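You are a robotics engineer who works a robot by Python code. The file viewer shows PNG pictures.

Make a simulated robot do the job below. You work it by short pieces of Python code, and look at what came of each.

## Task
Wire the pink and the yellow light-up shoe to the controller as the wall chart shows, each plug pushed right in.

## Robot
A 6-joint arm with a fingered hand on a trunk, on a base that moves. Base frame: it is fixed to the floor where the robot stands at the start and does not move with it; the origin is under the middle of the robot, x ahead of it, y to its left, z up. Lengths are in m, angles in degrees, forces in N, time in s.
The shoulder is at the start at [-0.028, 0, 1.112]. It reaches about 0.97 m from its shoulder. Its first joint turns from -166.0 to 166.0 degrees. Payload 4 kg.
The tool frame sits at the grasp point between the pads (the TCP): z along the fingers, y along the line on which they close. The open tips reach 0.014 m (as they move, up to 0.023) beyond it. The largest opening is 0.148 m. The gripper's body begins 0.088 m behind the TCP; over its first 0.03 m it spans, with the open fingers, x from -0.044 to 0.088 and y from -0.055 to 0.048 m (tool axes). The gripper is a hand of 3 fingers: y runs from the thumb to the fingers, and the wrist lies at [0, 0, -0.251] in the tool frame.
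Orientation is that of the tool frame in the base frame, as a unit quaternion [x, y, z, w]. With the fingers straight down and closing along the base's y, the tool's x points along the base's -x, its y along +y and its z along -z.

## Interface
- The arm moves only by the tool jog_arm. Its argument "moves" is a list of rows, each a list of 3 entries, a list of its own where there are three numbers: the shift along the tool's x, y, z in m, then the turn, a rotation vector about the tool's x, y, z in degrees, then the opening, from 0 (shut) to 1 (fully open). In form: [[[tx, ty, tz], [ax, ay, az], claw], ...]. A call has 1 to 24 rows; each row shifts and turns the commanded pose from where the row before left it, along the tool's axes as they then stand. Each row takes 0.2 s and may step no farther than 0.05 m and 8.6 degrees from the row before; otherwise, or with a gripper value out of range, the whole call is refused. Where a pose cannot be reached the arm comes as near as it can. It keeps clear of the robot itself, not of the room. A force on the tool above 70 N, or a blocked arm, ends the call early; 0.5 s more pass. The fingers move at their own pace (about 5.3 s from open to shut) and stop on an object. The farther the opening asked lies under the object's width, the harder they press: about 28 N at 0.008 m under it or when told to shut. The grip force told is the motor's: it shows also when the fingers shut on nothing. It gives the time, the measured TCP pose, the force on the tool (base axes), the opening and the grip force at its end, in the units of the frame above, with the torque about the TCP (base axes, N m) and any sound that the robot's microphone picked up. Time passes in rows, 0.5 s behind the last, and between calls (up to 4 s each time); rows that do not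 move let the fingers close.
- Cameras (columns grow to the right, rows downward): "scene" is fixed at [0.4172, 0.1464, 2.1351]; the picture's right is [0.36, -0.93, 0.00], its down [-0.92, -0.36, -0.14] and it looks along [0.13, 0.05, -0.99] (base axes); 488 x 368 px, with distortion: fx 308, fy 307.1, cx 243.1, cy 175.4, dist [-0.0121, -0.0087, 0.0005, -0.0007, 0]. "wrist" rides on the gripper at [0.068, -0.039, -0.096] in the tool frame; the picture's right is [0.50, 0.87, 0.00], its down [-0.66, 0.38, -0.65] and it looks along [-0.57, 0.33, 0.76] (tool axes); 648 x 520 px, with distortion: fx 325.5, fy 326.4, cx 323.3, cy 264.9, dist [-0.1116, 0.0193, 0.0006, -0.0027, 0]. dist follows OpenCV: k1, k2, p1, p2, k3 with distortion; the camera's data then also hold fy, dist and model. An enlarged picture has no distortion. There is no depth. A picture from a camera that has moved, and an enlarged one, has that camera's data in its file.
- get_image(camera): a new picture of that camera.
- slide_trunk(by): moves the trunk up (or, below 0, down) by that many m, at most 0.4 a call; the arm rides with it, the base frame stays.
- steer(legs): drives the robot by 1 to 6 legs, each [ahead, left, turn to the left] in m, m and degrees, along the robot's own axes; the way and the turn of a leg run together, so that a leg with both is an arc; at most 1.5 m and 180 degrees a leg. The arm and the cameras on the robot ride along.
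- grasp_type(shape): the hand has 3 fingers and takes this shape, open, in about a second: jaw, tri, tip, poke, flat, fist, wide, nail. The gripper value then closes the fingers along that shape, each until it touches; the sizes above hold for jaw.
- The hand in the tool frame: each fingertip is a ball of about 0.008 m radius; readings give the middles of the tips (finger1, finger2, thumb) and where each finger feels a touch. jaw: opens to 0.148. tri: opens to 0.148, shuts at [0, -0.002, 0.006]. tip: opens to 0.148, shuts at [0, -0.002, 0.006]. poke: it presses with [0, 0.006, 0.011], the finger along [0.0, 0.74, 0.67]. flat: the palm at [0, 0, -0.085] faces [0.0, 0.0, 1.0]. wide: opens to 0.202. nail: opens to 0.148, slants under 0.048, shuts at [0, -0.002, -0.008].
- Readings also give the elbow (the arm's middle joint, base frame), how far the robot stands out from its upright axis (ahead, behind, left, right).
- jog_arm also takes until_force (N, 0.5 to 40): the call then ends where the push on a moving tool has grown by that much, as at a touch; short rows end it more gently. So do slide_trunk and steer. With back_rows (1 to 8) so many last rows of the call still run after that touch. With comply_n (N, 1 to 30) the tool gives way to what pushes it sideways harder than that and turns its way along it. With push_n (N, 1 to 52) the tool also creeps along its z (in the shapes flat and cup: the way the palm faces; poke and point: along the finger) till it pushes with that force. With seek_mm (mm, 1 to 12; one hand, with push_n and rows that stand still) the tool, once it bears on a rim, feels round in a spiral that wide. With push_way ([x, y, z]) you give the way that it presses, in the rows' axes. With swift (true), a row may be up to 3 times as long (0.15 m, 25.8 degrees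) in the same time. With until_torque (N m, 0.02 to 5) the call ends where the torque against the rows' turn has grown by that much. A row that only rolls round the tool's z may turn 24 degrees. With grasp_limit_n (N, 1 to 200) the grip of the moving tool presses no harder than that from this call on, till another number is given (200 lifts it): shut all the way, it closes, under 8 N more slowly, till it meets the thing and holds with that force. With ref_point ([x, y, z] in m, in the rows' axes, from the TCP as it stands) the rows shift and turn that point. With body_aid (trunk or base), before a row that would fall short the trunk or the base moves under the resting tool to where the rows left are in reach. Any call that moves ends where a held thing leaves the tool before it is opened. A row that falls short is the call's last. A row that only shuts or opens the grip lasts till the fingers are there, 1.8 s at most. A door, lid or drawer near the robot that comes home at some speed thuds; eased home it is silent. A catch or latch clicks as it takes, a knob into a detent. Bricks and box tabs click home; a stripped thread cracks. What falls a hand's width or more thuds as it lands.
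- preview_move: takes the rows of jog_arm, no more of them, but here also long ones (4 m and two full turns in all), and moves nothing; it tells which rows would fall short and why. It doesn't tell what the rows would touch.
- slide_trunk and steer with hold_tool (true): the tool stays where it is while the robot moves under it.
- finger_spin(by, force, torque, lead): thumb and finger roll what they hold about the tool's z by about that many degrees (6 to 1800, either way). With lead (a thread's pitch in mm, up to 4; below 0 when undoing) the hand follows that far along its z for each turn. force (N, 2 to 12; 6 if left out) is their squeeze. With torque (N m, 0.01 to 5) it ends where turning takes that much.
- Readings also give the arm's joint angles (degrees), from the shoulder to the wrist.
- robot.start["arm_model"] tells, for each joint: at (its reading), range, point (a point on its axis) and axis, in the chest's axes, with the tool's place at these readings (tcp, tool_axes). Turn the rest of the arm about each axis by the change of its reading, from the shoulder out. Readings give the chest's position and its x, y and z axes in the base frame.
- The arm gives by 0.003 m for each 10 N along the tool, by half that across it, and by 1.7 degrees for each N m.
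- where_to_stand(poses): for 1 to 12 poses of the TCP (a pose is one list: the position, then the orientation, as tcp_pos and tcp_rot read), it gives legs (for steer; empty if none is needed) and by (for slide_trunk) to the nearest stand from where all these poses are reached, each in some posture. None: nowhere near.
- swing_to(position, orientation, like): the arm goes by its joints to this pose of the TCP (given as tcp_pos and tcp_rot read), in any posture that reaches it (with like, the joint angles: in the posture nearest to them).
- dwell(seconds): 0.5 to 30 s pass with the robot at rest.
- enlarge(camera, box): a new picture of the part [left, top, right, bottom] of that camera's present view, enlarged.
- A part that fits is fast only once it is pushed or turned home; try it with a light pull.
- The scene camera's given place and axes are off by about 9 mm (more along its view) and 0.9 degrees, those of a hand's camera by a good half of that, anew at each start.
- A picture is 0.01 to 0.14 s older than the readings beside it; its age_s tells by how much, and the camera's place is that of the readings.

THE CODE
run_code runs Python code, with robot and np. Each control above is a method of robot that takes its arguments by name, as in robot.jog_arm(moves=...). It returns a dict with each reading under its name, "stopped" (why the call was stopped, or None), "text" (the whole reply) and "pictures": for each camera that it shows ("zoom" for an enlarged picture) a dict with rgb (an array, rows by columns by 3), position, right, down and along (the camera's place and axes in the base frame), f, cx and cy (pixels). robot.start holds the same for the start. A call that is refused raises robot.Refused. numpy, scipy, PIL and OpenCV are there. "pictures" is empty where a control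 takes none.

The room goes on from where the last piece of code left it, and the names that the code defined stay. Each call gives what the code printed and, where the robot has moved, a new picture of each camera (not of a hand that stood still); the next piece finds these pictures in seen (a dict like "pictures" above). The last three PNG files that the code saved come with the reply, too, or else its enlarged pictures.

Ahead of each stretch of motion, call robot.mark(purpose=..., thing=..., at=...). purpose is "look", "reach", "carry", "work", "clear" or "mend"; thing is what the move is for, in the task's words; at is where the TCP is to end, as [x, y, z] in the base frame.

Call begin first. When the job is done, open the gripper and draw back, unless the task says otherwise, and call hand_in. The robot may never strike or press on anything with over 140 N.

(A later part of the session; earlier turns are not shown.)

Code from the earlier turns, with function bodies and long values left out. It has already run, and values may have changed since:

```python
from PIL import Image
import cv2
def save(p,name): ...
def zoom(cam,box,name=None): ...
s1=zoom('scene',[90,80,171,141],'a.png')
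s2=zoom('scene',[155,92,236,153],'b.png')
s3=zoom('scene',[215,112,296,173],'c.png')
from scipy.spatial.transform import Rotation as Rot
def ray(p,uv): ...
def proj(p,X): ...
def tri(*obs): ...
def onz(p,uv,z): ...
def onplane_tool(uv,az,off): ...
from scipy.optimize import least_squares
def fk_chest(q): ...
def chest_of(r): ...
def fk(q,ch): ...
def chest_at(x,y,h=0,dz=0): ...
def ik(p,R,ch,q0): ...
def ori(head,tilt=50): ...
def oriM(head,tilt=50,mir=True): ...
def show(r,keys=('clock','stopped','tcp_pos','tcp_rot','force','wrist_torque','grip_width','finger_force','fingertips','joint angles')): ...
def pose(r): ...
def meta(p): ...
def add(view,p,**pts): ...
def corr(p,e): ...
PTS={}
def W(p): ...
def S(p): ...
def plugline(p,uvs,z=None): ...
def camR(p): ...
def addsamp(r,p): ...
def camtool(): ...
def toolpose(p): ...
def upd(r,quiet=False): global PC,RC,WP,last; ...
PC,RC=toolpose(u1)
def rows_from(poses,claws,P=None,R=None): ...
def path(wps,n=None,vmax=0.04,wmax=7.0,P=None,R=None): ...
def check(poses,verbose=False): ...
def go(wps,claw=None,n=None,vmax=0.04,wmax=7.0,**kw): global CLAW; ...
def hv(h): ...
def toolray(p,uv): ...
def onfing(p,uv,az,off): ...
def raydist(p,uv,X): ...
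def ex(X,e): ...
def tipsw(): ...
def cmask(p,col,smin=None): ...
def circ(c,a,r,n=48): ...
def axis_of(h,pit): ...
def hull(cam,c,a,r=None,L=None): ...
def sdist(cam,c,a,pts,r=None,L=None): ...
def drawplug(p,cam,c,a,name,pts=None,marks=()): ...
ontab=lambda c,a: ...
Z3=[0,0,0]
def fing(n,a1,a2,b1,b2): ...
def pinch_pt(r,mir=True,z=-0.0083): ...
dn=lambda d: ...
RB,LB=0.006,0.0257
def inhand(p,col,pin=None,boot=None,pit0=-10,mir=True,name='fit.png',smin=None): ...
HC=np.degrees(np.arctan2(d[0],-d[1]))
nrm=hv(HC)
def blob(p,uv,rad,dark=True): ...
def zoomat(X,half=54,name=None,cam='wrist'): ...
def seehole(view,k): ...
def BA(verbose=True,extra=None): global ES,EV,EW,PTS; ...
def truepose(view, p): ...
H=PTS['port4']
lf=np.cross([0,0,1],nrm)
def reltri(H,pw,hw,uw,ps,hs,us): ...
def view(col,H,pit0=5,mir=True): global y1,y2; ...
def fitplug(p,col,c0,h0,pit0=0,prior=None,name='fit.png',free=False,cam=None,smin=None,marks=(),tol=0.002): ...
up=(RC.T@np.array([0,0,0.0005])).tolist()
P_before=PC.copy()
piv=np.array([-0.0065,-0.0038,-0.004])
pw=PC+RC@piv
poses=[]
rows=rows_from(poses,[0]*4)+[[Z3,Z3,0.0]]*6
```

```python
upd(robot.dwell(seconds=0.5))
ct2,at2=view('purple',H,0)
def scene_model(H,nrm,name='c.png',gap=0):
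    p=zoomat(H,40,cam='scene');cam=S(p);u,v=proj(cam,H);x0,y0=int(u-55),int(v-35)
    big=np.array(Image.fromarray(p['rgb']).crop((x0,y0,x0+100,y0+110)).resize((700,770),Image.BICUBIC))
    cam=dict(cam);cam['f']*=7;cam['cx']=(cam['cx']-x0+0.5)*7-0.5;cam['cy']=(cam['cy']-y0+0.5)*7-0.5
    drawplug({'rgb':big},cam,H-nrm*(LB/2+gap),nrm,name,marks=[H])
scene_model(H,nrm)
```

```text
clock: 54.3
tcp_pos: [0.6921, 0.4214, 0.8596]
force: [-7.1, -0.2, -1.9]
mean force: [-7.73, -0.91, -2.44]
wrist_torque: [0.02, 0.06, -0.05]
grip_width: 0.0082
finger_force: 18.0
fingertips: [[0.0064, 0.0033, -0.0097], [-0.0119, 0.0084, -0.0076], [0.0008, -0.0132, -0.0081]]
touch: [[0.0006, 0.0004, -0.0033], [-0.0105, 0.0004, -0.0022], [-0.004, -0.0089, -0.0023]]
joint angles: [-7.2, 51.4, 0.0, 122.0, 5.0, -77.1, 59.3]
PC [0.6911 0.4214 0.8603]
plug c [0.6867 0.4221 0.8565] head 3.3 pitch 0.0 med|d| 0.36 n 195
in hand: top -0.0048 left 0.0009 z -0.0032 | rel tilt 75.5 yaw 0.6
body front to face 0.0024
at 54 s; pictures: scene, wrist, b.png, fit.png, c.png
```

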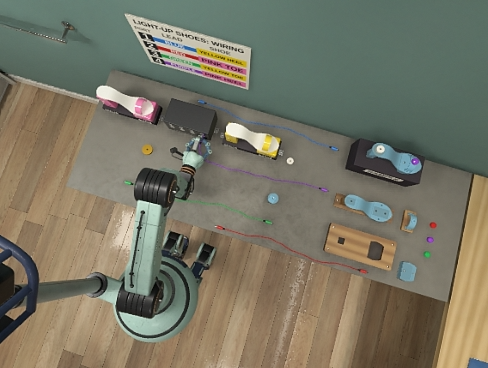

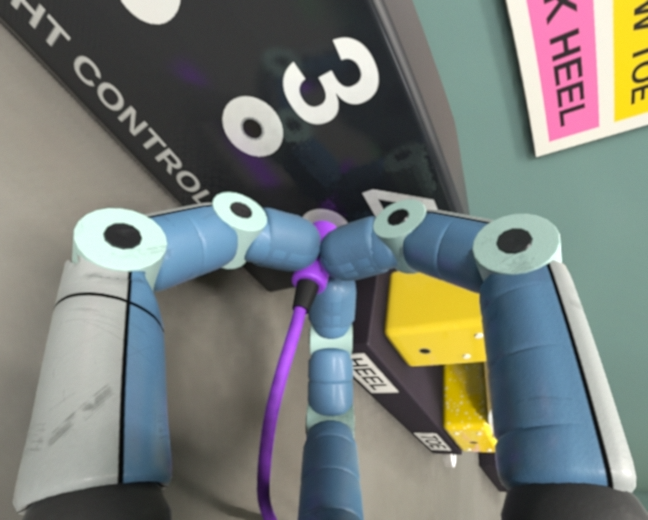

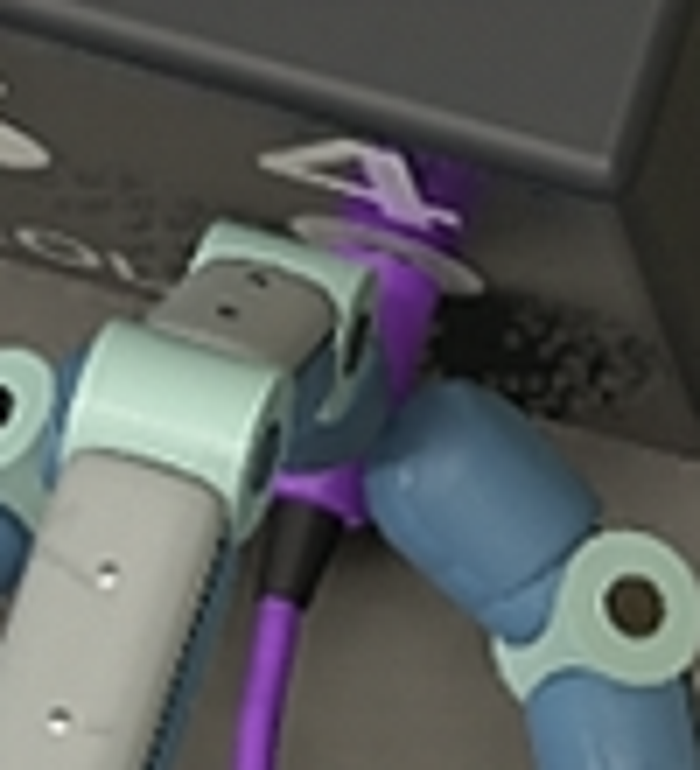

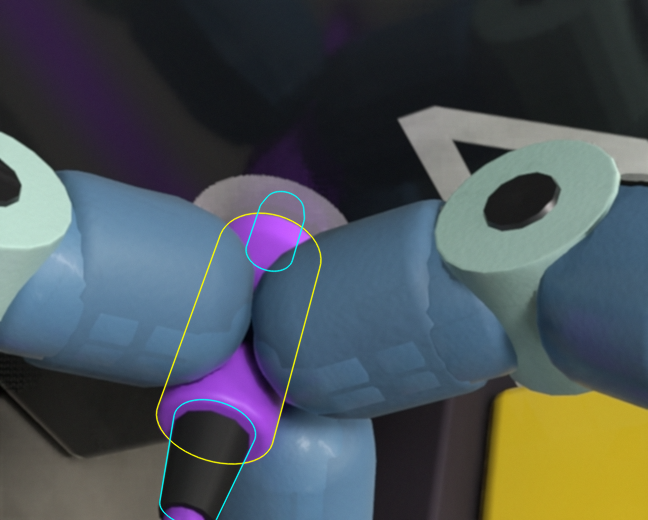

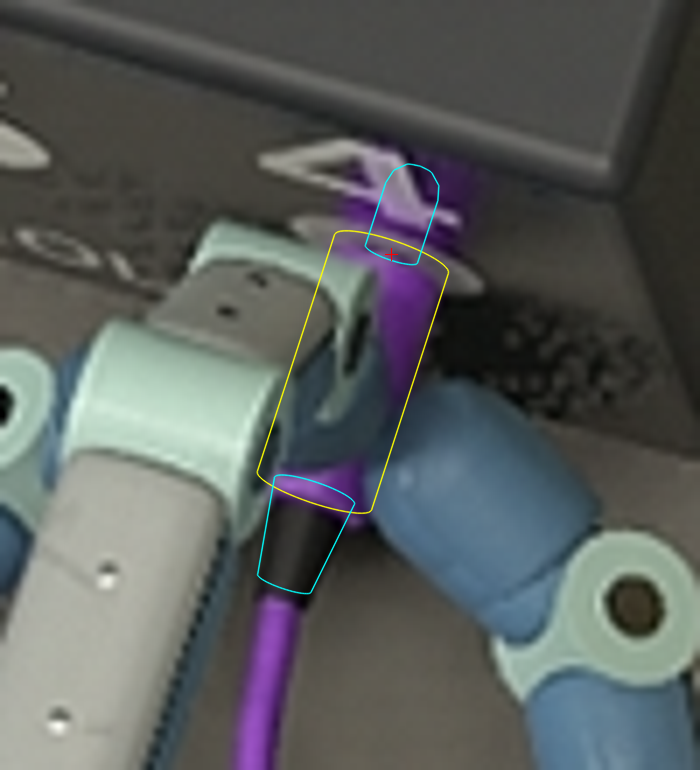

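```python
P_before=PC.copy()
upd(robot.jog_arm(moves=[[dn(0.0004),Z3,0.0]]+[[Z3,Z3,0.0]]*7,push_n=20,push_way=(RC.T@nrm).tolist(),grasp_limit_n=22))
print('moved',PC-P_before)
ct2,at2=view('purple',H,0);scene_model(H,nrm)
```

```text
clock: 56.1
tcp_pos: [0.6948, 0.4209, 0.8593]
force: [-17.7, -0.2, -0.3]
mean force: [-17.19, 0.02, -0.71]
wrist_torque: [-0.04, 0.15, -0.04]
grip_width: 0.0095
finger_force: 22.0
fingertips: [[0.0053, 0.0014, -0.0116], [-0.0119, 0.0084, -0.0076], [-0.0001, -0.0132, -0.0083]]
touch: [[-0.0003, 0.0003, -0.0058], [-0.0099, 0.0013, -0.002], [-0.0041, -0.0086, -0.002]]
joint angles: [-7.2, 51.3, 0.0, 121.2, 4.9, -76.1, 59.2]
joints allow a turn about the tool's z of: [110.0, -230.0]
PC [0.6954 0.4217 0.8599]
moved [ 0.0043  0.0004 -0.0005]
plug c [0.6889 0.4224 0.8559] head 2.6 pitch -0.5 med|d| 0.32 n 219
in hand: top -0.0055 left 0.0010 z -0.0052 | rel tilt 75.8 yaw -0.1
body front to face 0.0002
at 56 s; pictures: scene, wrist, b.png, fit.png, c.png
```

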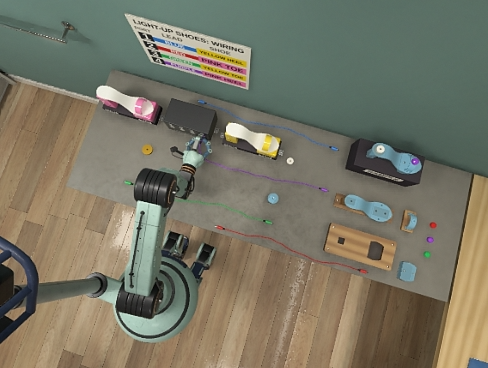

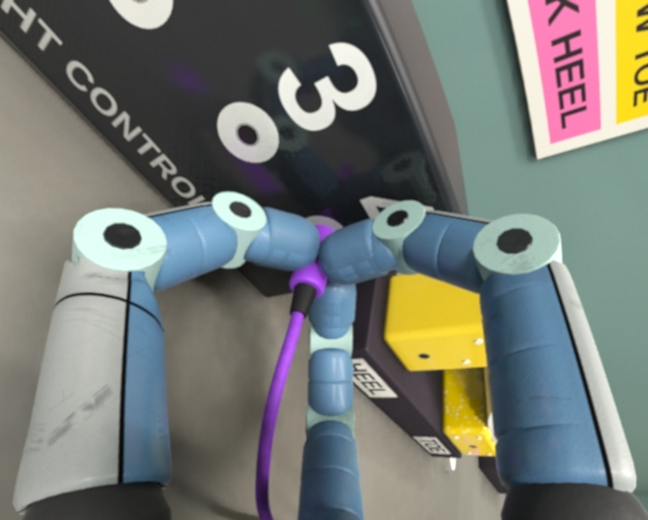

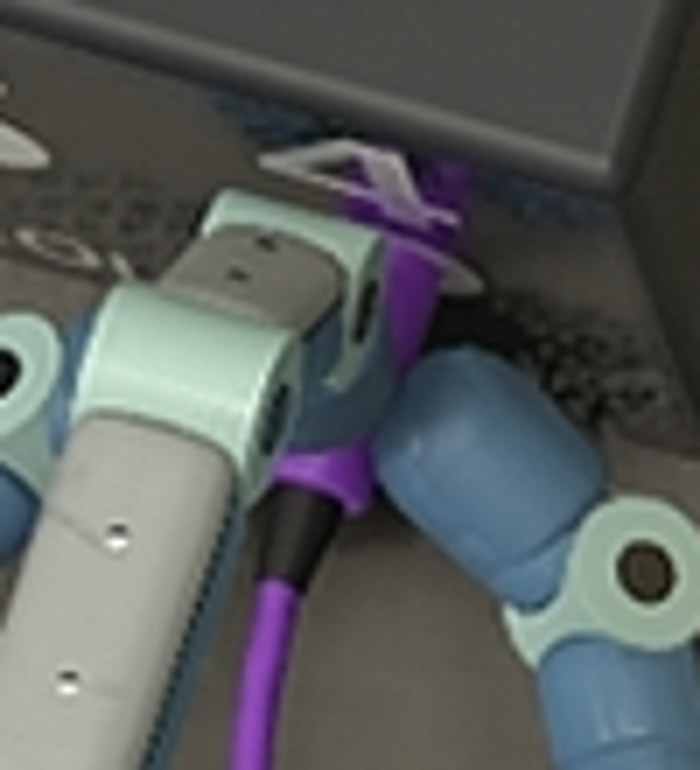

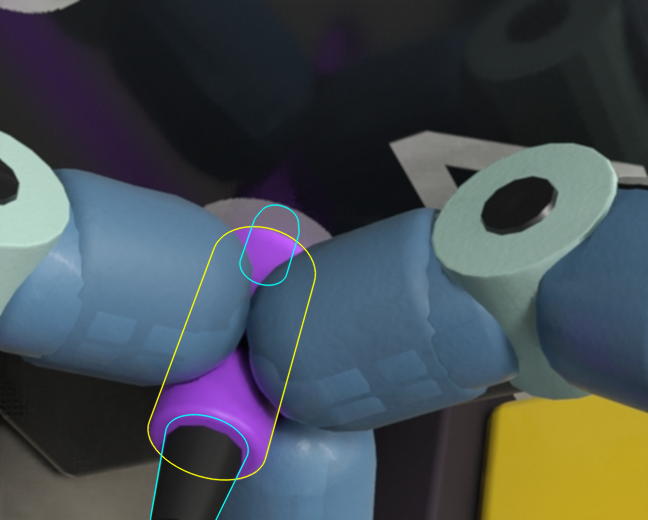

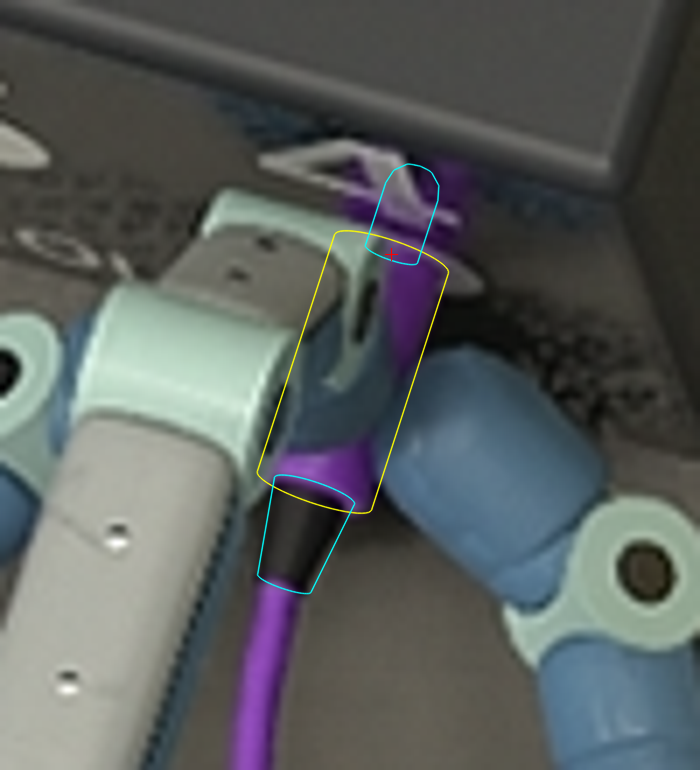

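```python
def tl(v): return (RC.T@np.array(v,float)).tolist()
P_before=PC.copy()
upd(robot.jog_arm(moves=[[tl(-nrm*0.0017),Z3,0.0]]*3+[[Z3,Z3,0.0]]*3))
print('moved',PC-P_before)
```

```text
clock: 57.4
tcp_pos: [0.6946, 0.4209, 0.8592]
force: [-10.9, 1.2, 0.8]
mean force: [-11.76, 1.27, 1.48]
wrist_torque: [0.02, 0.13, -0.04]
grip_width: 0.0089
finger_force: 22.1
fingertips: [[0.0053, 0.0014, -0.0116], [-0.0119, 0.0084, -0.0076], [-0.0001, -0.0132, -0.0083]]
touch: [[-0.002, -0.0006, -0.0049], [-0.0104, 0.0011, -0.0022], [-0.0039, -0.0076, -0.0021]]
joint angles: [-7.2, 51.4, 0.0, 121.3, 4.9, -76.5, 59.2]
joints allow a turn about the tool's z of: [110.0, -230.0]
PC [0.6951 0.4217 0.8597]
moved [-0.0002 -0.     -0.0001]
at 57 s; pictures: scene, wrist
```

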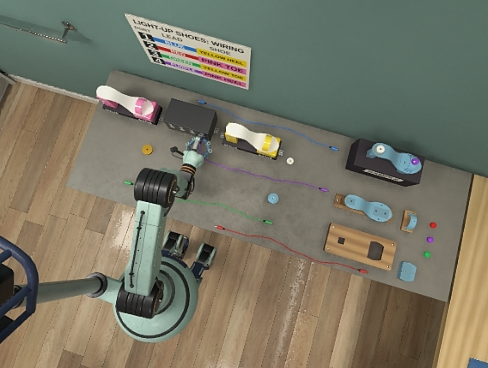

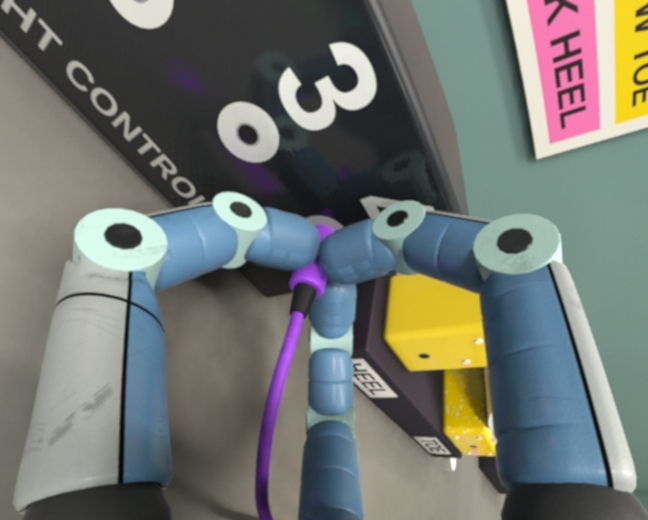

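```python
upd(robot.jog_arm(moves=[[tl(-nrm*0.001),Z3,0.0]]*12,until_force=13.5))
print('moved',PC-P_before)
ct2,at2=view('purple',H,0);scene_model(H,nrm)
```

```text
clock: 60.1
tcp_pos: [0.6899, 0.421, 0.8599]
force: [9.5, -0.3, -3.8]
wrist_torque: [0.0, 0.03, -0.04]
grip_width: 0.0058
finger_force: 22.4
fingertips: [[0.0047, 0.0012, -0.0114], [-0.0115, 0.009, -0.007], [0.0002, -0.0131, -0.0071]]
touch: [[0.0, 0.0001, -0.0047], [-0.0093, 0.0023, -0.0014], [-0.0042, -0.0076, -0.0013]]
joint angles: [-7.2, 51.4, 0.0, 122.5, 4.9, -78.1, 59.3]
joints allow a turn about the tool's z of: [110.0, -230.0]
PC [0.6899 0.4194 0.8605]
moved [-0.0055 -0.0023  0.0006]
plug c [0.6852 0.42   0.8566] head 3.8 pitch -1.2 med|d| 0.33 n 211
in hand: top -0.0049 left 0.0008 z -0.0035 | rel tilt 77.0 yaw 1.1
body front to face 0.0040
at 60 s; pictures: scene, wrist, b.png, fit.png, c.png
```

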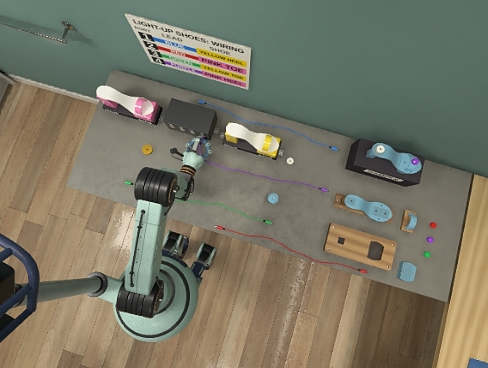

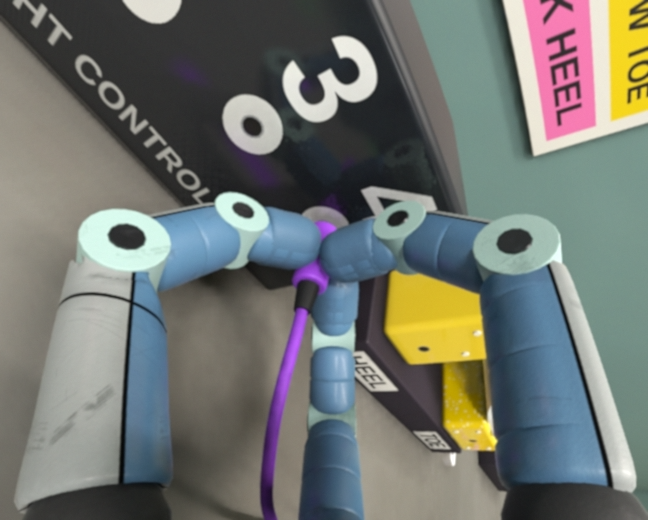

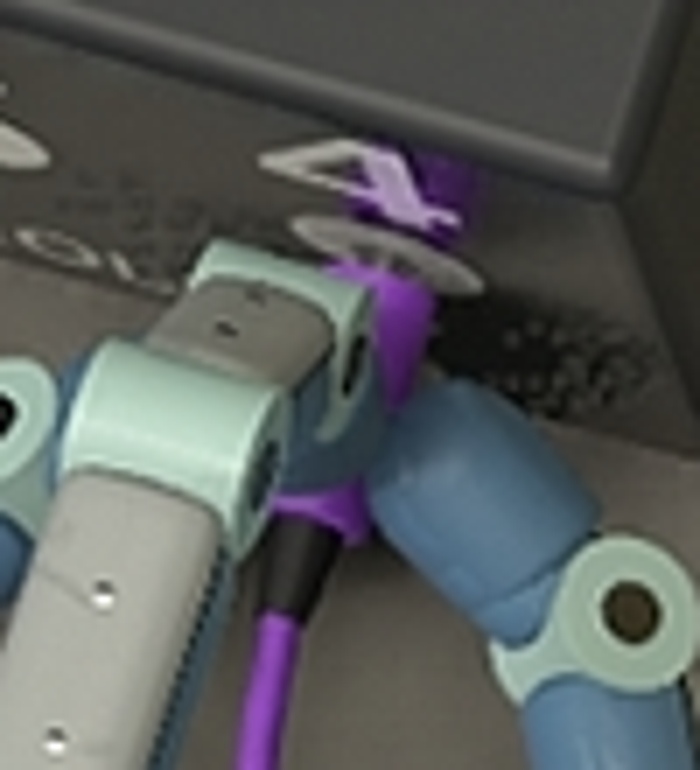

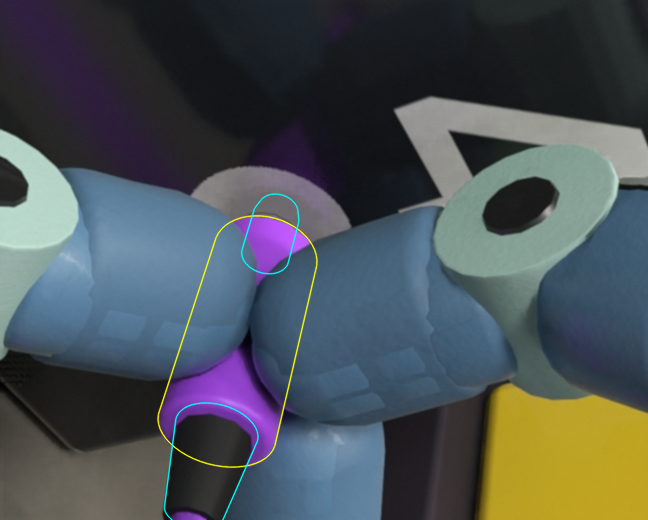

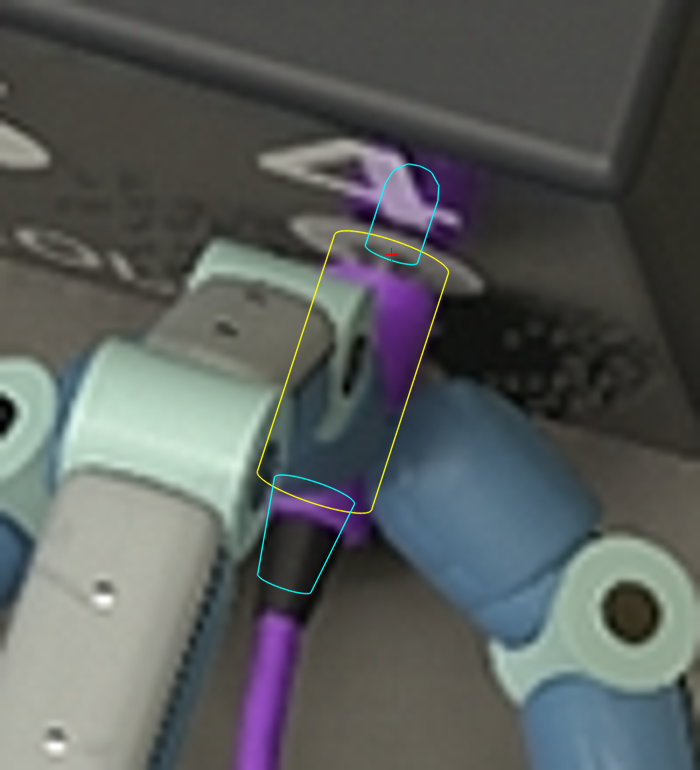

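```python
robot.mark(purpose='mend',thing='purple plug into port 4',at=P_before.tolist())
upd(robot.jog_arm(moves=[[dn(0.0004),Z3,0.0]]+[[Z3,Z3,0.0]]*10,push_n=19,push_way=(RC.T@nrm).tolist(),grasp_limit_n=22))
print('moved',PC-P_before)
ct2,at2=view('purple',H,0);scene_model(H,nrm)
```

```text
clock: 62.6
tcp_pos: [0.6965, 0.4214, 0.859]
force: [-16.6, -0.7, -2.1]
mean force: [-14.7, -1.32, -2.08]
wrist_torque: [0.0, 0.19, -0.03]
grip_width: 0.0082
finger_force: 22.1
fingertips: [[0.0044, 0.0007, -0.0141], [-0.0116, 0.0088, -0.0078], [-0.0004, -0.0129, -0.008]]
touch: [[-0.0019, -0.001, -0.0068], [-0.0091, 0.0019, -0.0012], [-0.0033, -0.0081, -0.0006]]
joint angles: [-7.2, 51.3, 0.0, 121.0, 4.9, -75.8, 59.1]
joints allow a turn about the tool's z of: [110.0, -230.0]
PC [0.6956 0.4212 0.8588]
moved [ 0.0002 -0.0006 -0.0011]
plug c [0.6876 0.4219 0.8543] head 3.4 pitch 3.9 med|d| 0.30 n 233
in hand: top -0.0063 left 0.0011 z -0.0066 | rel tilt 71.3 yaw 0.8
body front to face 0.0016
at 63 s; pictures: scene, wrist, b.png, fit.png, c.png
```

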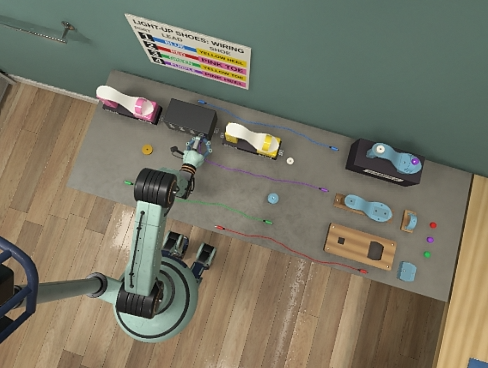

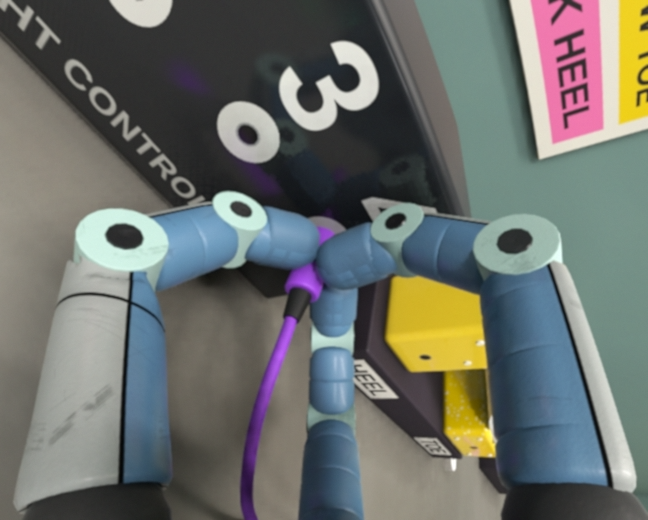

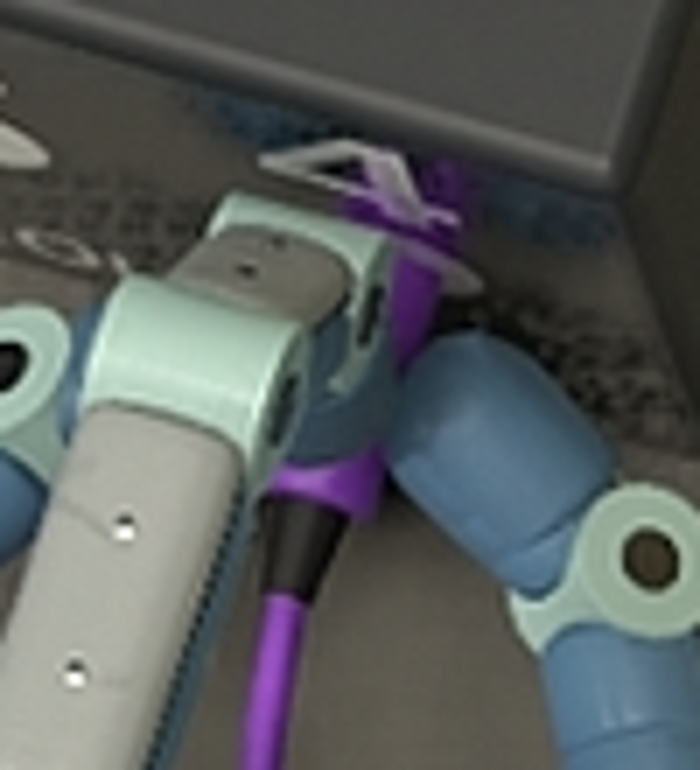

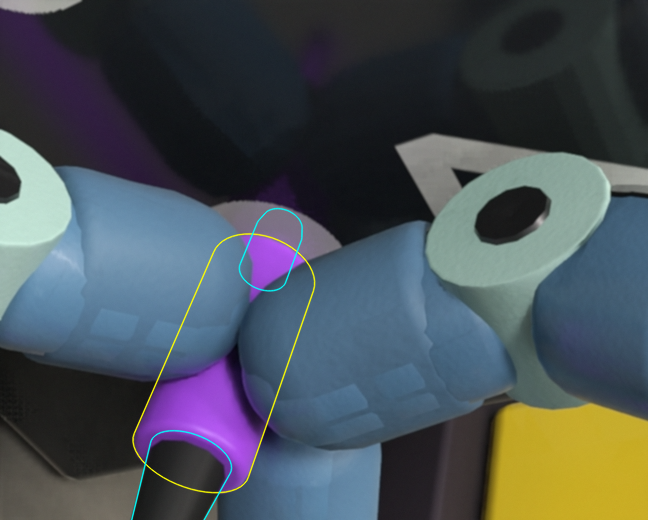

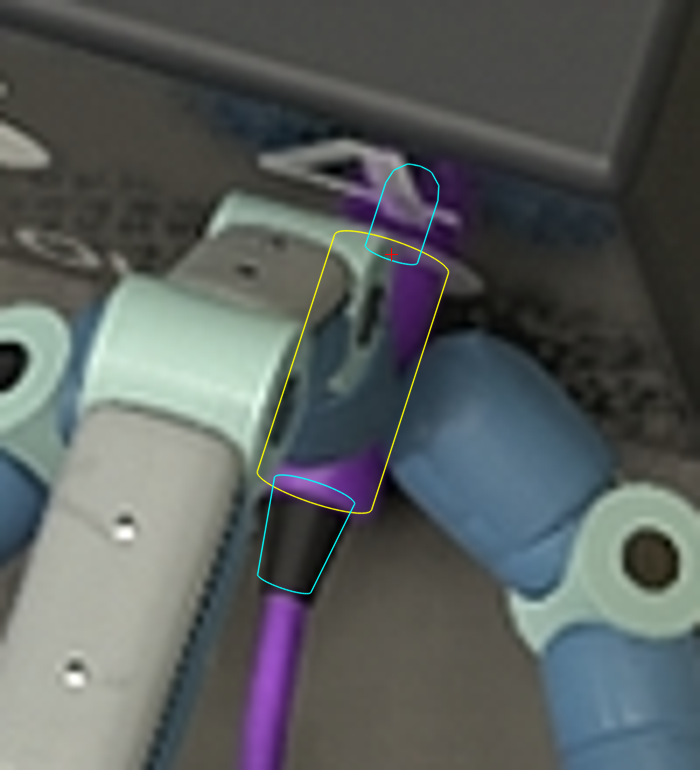

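```python
CLAW=0.135
b=tl(-nrm*0.003)
upd(robot.jog_arm(moves=[[b,Z3,0.0],[b,Z3,0.0],[tl(-nrm*0.001),Z3,CLAW],[tl(-nrm*0.0003),Z3,CLAW],[tl(-nrm*0.0003+[0,0,-0.001]),Z3,CLAW],[tl(-nrm*0.0003+[0,0,-0.001]),Z3,CLAW]]))
print('moved',PC-P_before)
ct2,at2=view('purple',H,0);scene_model(H,nrm)
```

```text
clock: 64.0
tcp_pos: [0.6973, 0.4212, 0.8581]
force: [-0.3, -0.1, 0.9]
wrist_torque: [0.0, -0.04, -0.04]
grip_width: 0.0191
finger_force: 0.1
fingertips: [[0.0147, 0.0096, -0.0077], [-0.0159, 0.0093, -0.0078], [0.0008, -0.0185, -0.0085]]
joint angles: [-7.1, 51.8, 0.0, 121.0, 4.8, -76.9, 59.2]
joints allow a turn about the tool's z of: [110.0, -230.0]
PC [0.6962 0.4218 0.8583]
moved [ 0.0008  0.0001 -0.0016]
plug c [0.6873 0.423  0.8553] head 3.5 pitch 3.3 med|d| 0.37 n 482
in hand: top -0.0051 left 0.0016 z -0.0077 | rel tilt 72.5 yaw 0.8
body front to face 0.0017
at 64 s; pictures: scene, wrist, b.png, fit.png, c.png
```

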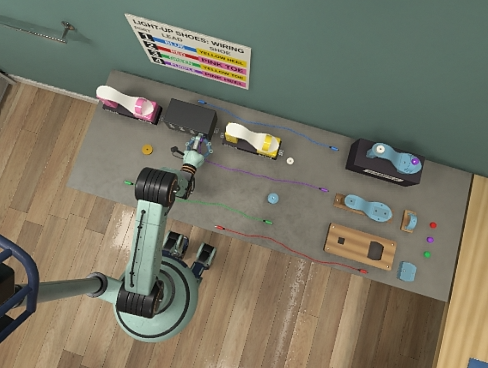

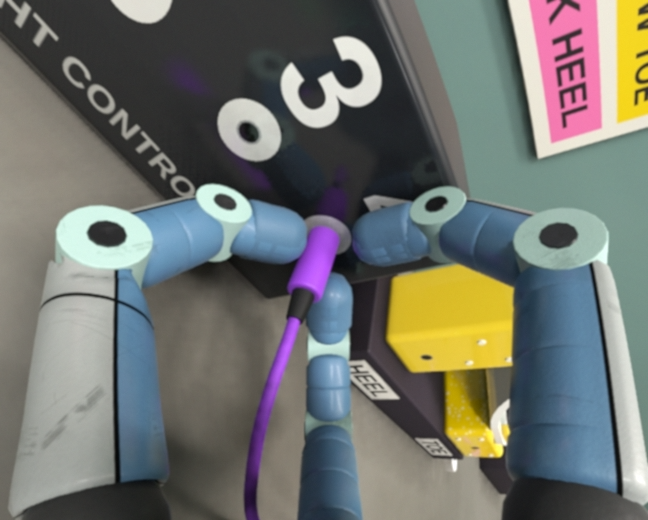

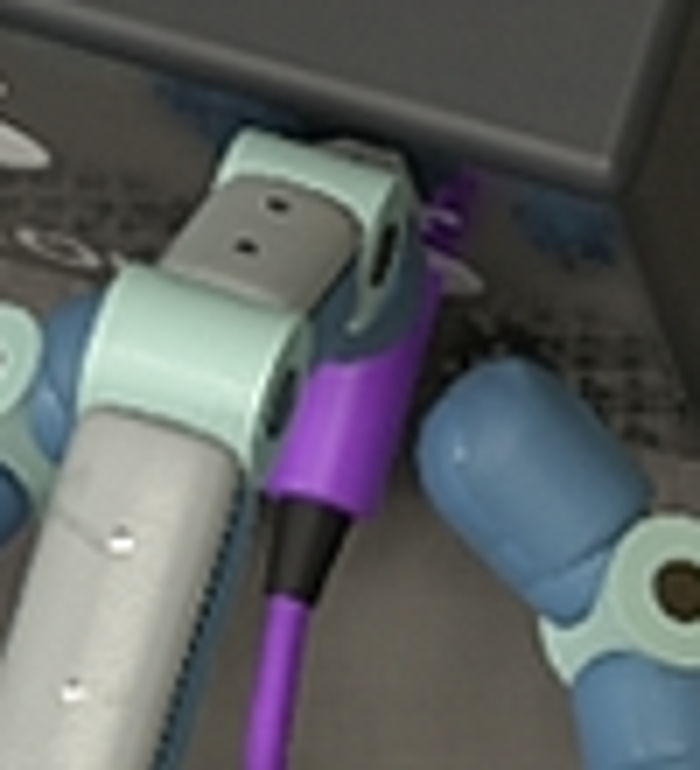

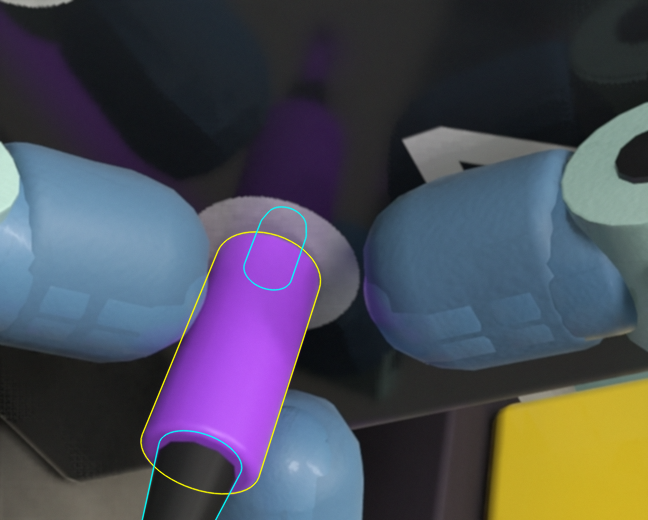

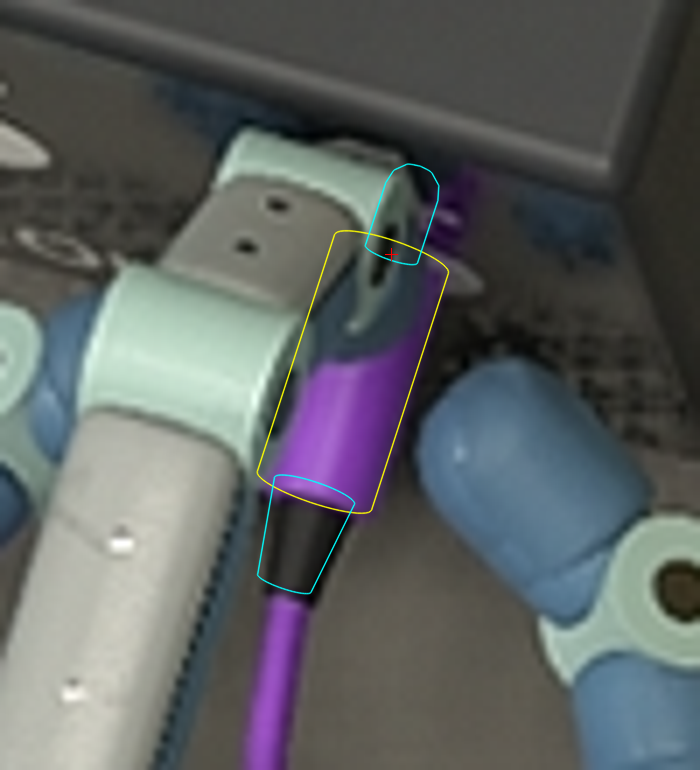

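```python
cw=PC+RC@ct2;aw=RC@at2
Rs=oriM(HC,84)
Ps=cw-aw*(LB/2+0.003)
go([(Ps,Rs)],vmax=0.008,wmax=3)
CLAW=0.03
upd(robot.jog_arm(moves=[[Z3,Z3,CLAW]],grasp_limit_n=10))
y1=zoom('wrist',[255,160,425,310],'a.png')
scene_model(H,nrm)
```

```text
rows 6 ik err 0.0 max dq 4.4 min [ -7.  52.   0. 121.   4. -93.  59.] max [ -7.  58.   0. 122.   5. -78.  60.]
clock: 65.6
tcp_pos: [0.6726, 0.4218, 0.8534]
force: [0.2, 0.0, 0.0]
wrist_torque: [0.03, 0.0, 0.01]
grip_width: 0.0191
finger_force: 0.1
fingertips: [[0.0147, 0.0096, -0.0077], [-0.0159, 0.0093, -0.0078], [0.0008, -0.0185, -0.0085]]
joint angles: [-6.9, 58.1, 0.0, 122.2, 3.5, -92.7, 59.9]
joints allow a turn about the tool's z of: [110.0, -230.0]
PC [0.6715 0.4217 0.8539]
err [-0.0001 -0.0004 -0.0004] [ 0.3774 -0.1057 -0.234 ]
clock: 67.1
tcp_pos: [0.6724, 0.4218, 0.8535]
force: [-0.1, -1.0, 0.1]
mean force: [0.22, -0.21, 0.08]
wrist_torque: [-0.03, 0.03, -0.02]
grip_width: 0.0057
finger_force: 4.3
fingertips: [[0.0085, 0.0037, -0.0102], [-0.0082, 0.0053, -0.0089], [-0.0001, -0.0095, -0.0103]]
touch: [[0.003, 0.0014, -0.0027], [-0.0028, 0.0011, -0.0056], [-0.0003, -0.0038, -0.006]]
joint angles: [-6.9, 58.2, 0.0, 122.2, 3.5, -92.7, 59.9]
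joints allow a turn about the tool's z of: [110.0, -230.0]
PC [0.6713 0.4217 0.854 ]
at 67 s; pictures: scene, wrist, a.png, c.png
```

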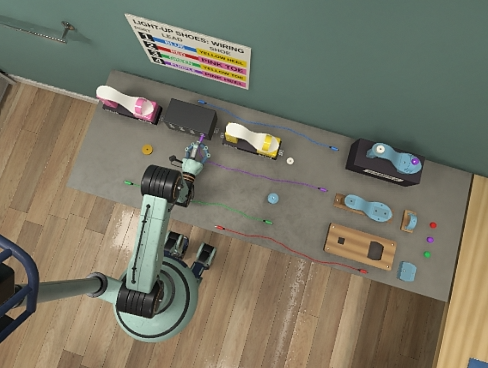

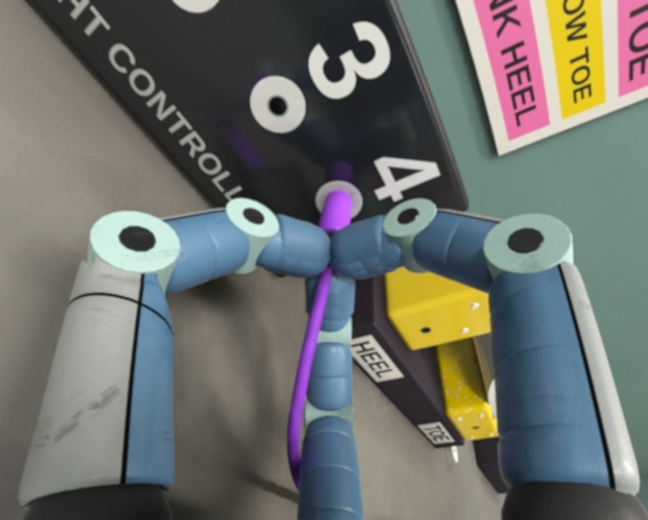

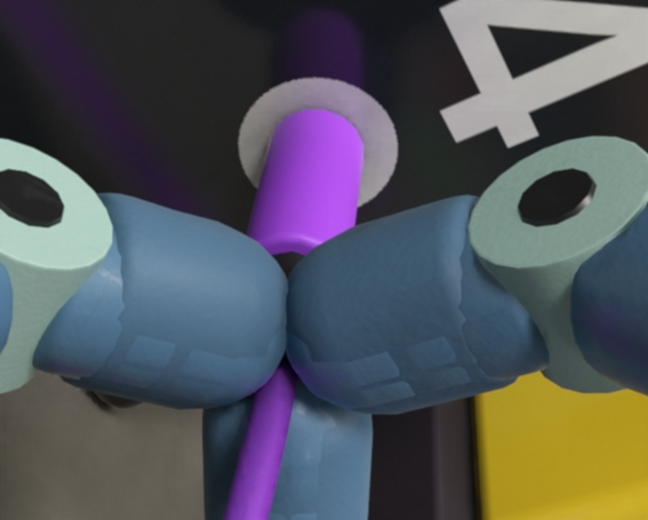

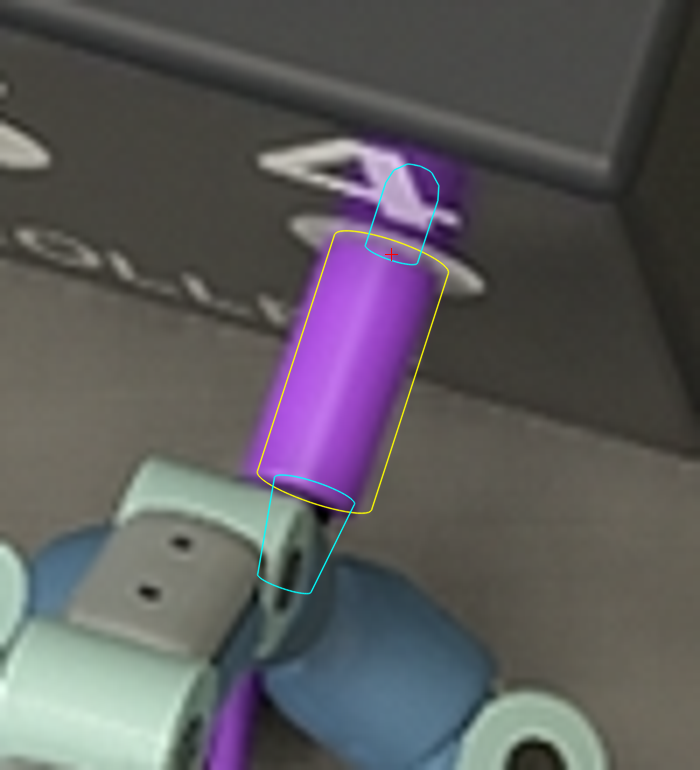

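```python
CLAW=0.0;P_before=PC.copy()
s_=tl(-lf*0.0005+[0,0,0.0005])
upd(robot.jog_arm(moves=[[s_,Z3,0.0]]*2+[[Z3,Z3,0.0]]*7,push_n=19,push_way=tl(nrm),grasp_limit_n=14))
print('moved',PC-P_before)
y1=zoom('wrist',[255,160,425,310],'a.png')
scene_model(H,nrm)
```

```text
clock: 69.7
tcp_pos: [0.6754, 0.4206, 0.8538]
force: [-20.8, -2.7, 1.2]
mean force: [-18.46, -1.89, 0.76]
wrist_torque: [-0.01, -0.02, 0.02]
grip_width: 0.0072
finger_force: 13.9
fingertips: [[0.0084, 0.0059, -0.0101], [-0.0091, 0.005, -0.01], [0.0001, -0.0087, -0.0109]]
touch: [[0.0023, 0.0027, -0.0024], [-0.0031, 0.0026, -0.0035], [0.0002, -0.0029, -0.0056]]
joint angles: [-6.8, 58.0, 0.0, 121.5, 3.4, -91.5, 59.8]
joints allow a turn about the tool's z of: [110.0, -230.0]
PC [0.6761 0.4198 0.8547]
moved [ 0.0048 -0.0019  0.0007]
at 70 s; pictures: scene, wrist, a.png, c.png
```

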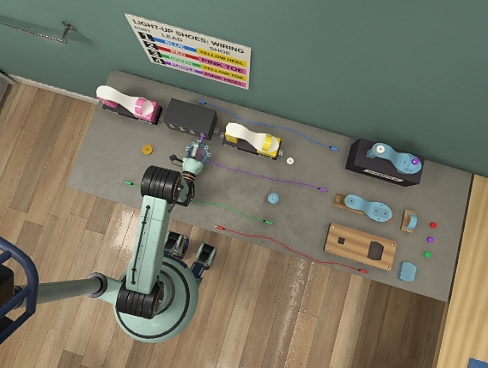

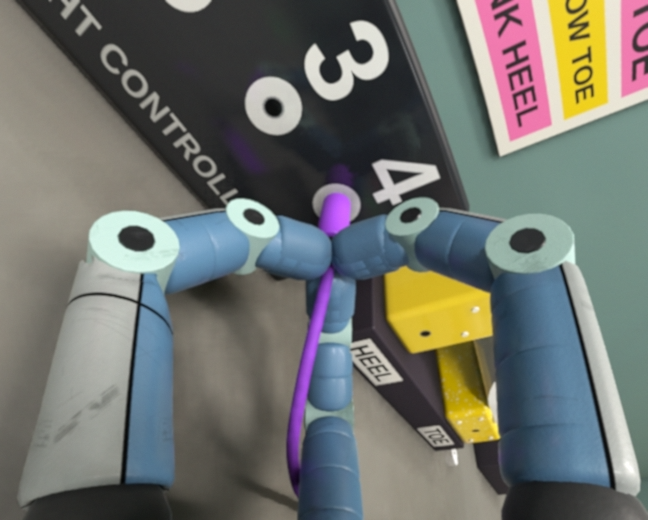

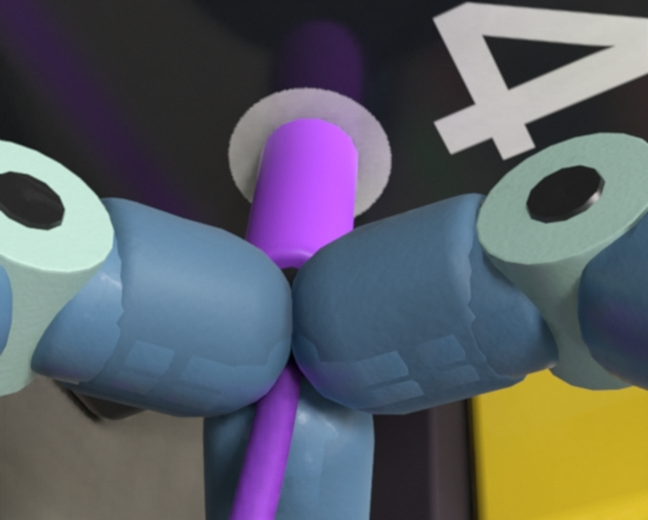

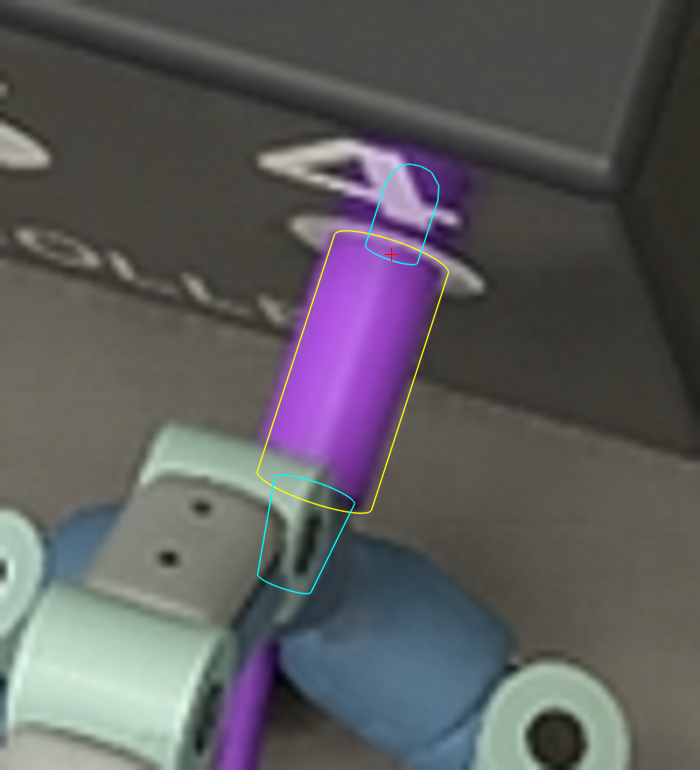

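```python
from scipy.ndimage import map_coordinates
REF={}
for k,(p,uv) in dict(port1=(s2,(105,212)),port2=(s2,(165,230)),port3=(s2,(226,248)),port4=(s2,(287,266)),pheel=(s1,(117,156)),ptoe=(s1,(319,232)),yheel=(s3,(97,177)),ytoe=(s3,(306,258))).items():
    REF[k]=(p,np.array(uv,float))
def rect(p,H,n,off,zoff=0.0):
    l=np.cross([0,0,1],n);s=np.arange(0.008,-0.046,-0.0001);t=np.arange(0.014,-0.014,-0.0001)
    X=H+[0,0,zoff]+s[:,None,None]*n+t[None,:,None]*l;U=proj(S(p),X.reshape(-1,3))+off
    im=np.stack([map_coordinates(p['rgb'][...,c].astype(float),[U[:,1],U[:,0]],order=3,mode='nearest') for c in range(3)],1).reshape(len(s),len(t),3)
    return np.clip(im,0,255).astype(np.uint8),s,t
def gapview(k,col,n,name='c.png'):
    H=PTS[k];p0,uv=REF[k];off=uv-proj(S(p0),H)
    p=zoomat(H-0.015*n,40,cam='scene')
    a,s,t=rect(p0,H,n,off);b,_,_=rect(p,H,n,off,0.006)
    band=b[:,115:165].astype(float).mean(1);ch=band.max(1)-band.min(1);val=band.max(1)
    def edge(sig,lo,hi,sgn):
        g=sgn*np.gradient(cv2.GaussianBlur(sig[:,None],(0,0),3)[:,0]);i=np.where((s>lo)&(s<hi))[0];return s[i[np.argmax(g[i])]]*1000
    print(k,'front edge %.1f  rear edge %.1f  boot end %.1f mm'%(edge(-np.linalg.norm(band-band[140:200].mean(0),axis=1),-0.005,0.002,1),edge(ch,-0.032,-0.023,-1),edge(ch,-0.043,-0.033,1)))
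    for im in(a,b):
        im[80,::4]=(255,255,0);im[::4,140]=(255,255,0);im[80+257,::4]=(255,255,0)
    out=np.hstack([a,b])
    if name: Image.fromarray(out).save(name)
    return out
_=gapview('port4','purple',nrm)
```

```text
port4 front edge 0.7  rear edge -24.2  boot end -39.5 mm
at 70 s; pictures: c.png
```

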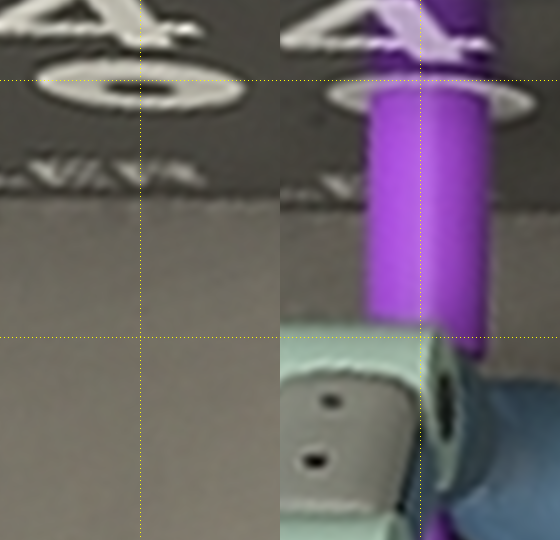

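```python
NH={}
for k in REF:
    if k.startswith('port'): d=PTS['port4']-PTS['port1']
    elif k[0]=='p': d=(PTS['a1']+PTS['a3']-PTS['a2']-PTS['a4'])
    else: d=None
    NH[k]=np.degrees(np.arctan2(d[0],-d[1])) if d is not None else None
print(NH)
for a_,b_ in(('ptoe','pheel'),('ytoe','yheel')):
    d=PTS[a_]-PTS[b_];print(np.degrees(np.arctan2(d[0],-d[1])),np.linalg.norm(d))
ims=[]
for k,(p0,uv) in list(REF.items()):
    a,s,t=rect(p0,PTS[k],nrm,uv-proj(S(p0),PTS[k]));g=a.max(2).astype(float)[62:100,100:180]
    g=cv2.GaussianBlur(g,(0,0),2);sub=g[9:-9,22:-22];i,j=np.unravel_index(sub.argmin(),sub.shape);i+=9;j+=22
    m=(g<g[i,j]+0.4*(np.percentile(g,75)-g[i,j])).astype(np.uint8);n,lab,st,cen=cv2.connectedComponentsWithStats(m);cx,cy=cen[lab[i,j]]
    X=PTS[k]+nrm*(0.008-(cy+62)*1e-4)+lf*(0.014-(cx+100)*1e-4);uv2=proj(S(p0),X)+uv-proj(S(p0),PTS[k]);print(k,uv,uv2,proj(S(p0),PTS[k]));REF[k]=(p0,uv2)
    a,s,t=rect(p0,PTS[k],nrm,uv2-proj(S(p0),PTS[k]));a[80,::4]=(255,255,0);a[::4,140]=(255,255,0);ims.append(a[:160])
Image.fromarray(np.vstack([np.hstack(ims[:4]),np.hstack(ims[4:])])).save('a.png')
ZP=0.807
def findplug(col,X,h):
    X=np.array(X,float);p=zoomat(X,40,cam='scene');cam=S(p)
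    m=cmask(p,col);dt=cv2.distanceTransform(m,cv2.DIST_L2,5);core=(dt>0.75*dt.max()).astype(np.uint8)
    n,lab,st,cen=cv2.connectedComponentsWithStats(core);i=min(range(1,n),key=lambda i:np.hypot(*(cen[i]-proj(cam,X))))
    return fitplug(p,col,onz(cam,cen[i],ZP),h,prior=lambda c,a:[(c[2]-ZP)/0.0002,a[2]/0.01],cam=cam,name='b.png')
c,a=findplug('purple',[0.67,-0.145,ZP],-85)
def hd(a): return float(np.degrees(np.arctan2(a[1],a[0])))
def grasp_pose(c,a,tilt=36,mir=True,back=0.0075):
    Rg=oriM(hd(a),tilt,mir);G=c-back*hv(hd(a));G[2]=0.8105
    return G-Rg@pinch_pt(0.016,mir),Rg
Pg,Rg=grasp_pose(c,a)
wps=[(PC+[-0.025,-0.002,0.035],oriM(2,78)),([0.63,0.25,0.95],oriM(-40,66)),([0.655,0.0,0.93],oriM(-75,52)),(Pg+[0,0,0.03],Rg)]
check(path(wps,vmax=0.045),True)
```

```text
{'port1': np.float64(3.773490602567831), 'port2': np.float64(3.773490602567831), 'port3': np.float64(3.773490602567831), 'port4': np.float64(3.773490602567831), 'pheel': np.float64(4.03459655567205), 'ptoe': np.float64(4.03459655567205), 'yheel': None, 'ytoe': None}
-1.144406441662907 0.1596281836422086
-1.3562381570630206 0.1604121133682475
port1 [105. 212.] [104.5371 213.4636] [105.1174 212.7867]
port2 [165. 230.] [164.9166 231.205 ] [165.3423 229.9725]
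port3 [226. 248.] [225.7615 249.134 ] [226.2128 248.0891]
port4 [287. 266.] [286.5907 267.0151] [287.5278 266.2385]
pheel [117. 156.] [116.7141 154.9557] [117.5455 155.4327]
ptoe [319. 232.] [316.9602 233.2161] [317.1209 233.0688]
yheel [ 97. 177.] [ 96.917  176.6744] [ 97.4547 176.6162]
ytoe [306. 258.] [305.4809 257.9468] [306.4082 258.1865]
plug c [ 0.6707 -0.1502  0.807 ] head -85.5 pitch 0.0 med|d| 0.27 n 99
rows 20 ik err 0.0 max dq 12.3 min [-13.  30.   0.  49.   4. -90. -41.] max [ 32.  65.   0. 134. 143. -36.  60.]
[[ -7.  56.   0. 124.   4. -90.  60.]
 [ -8.  49.   0. 130.   6. -86.  60.]
 [-11.  45.   0. 132.  14. -82.  60.]
 [-13.  41.   0. 134.  22. -78.  60.]
 [-13.  37.   0. 134.  29. -73.  59.]
 [-12.  34.   0. 134.  35. -69.  57.]
 [-10.  32.   0. 133.  41. -65.  55.]
 [ -8.  31.   0. 131.  47. -61.  51.]
 [ -5.  30.   0. 128.  53. -57.  48.]
 [ -1.  30.   0. 125.  57. -53.  45.]
 [  3.  31.   0. 120.  63. -48.  40.]
 [  8.  32.   0. 114.  69. -44.  34.]
 [ 12.  35.   0. 107.  78. -41.  25.]
 [ 16.  38.   0.  99.  89. -40.  15.]
 [ 20.  42.   0.  91. 100. -39.   4.]
 [ 23.  46.   0.  83. 110. -36.  -7.]
 [ 27.  51.   0.  73. 121. -36. -19.]
 [ 30.  58.   0.  62. 133. -38. -31.]
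 [ 32.  63.   0.  53. 140. -41. -39.]
 [ 32.  65.   0.  49. 143. -43. -41.]]
at 70 s; pictures: a.png, b.png
```

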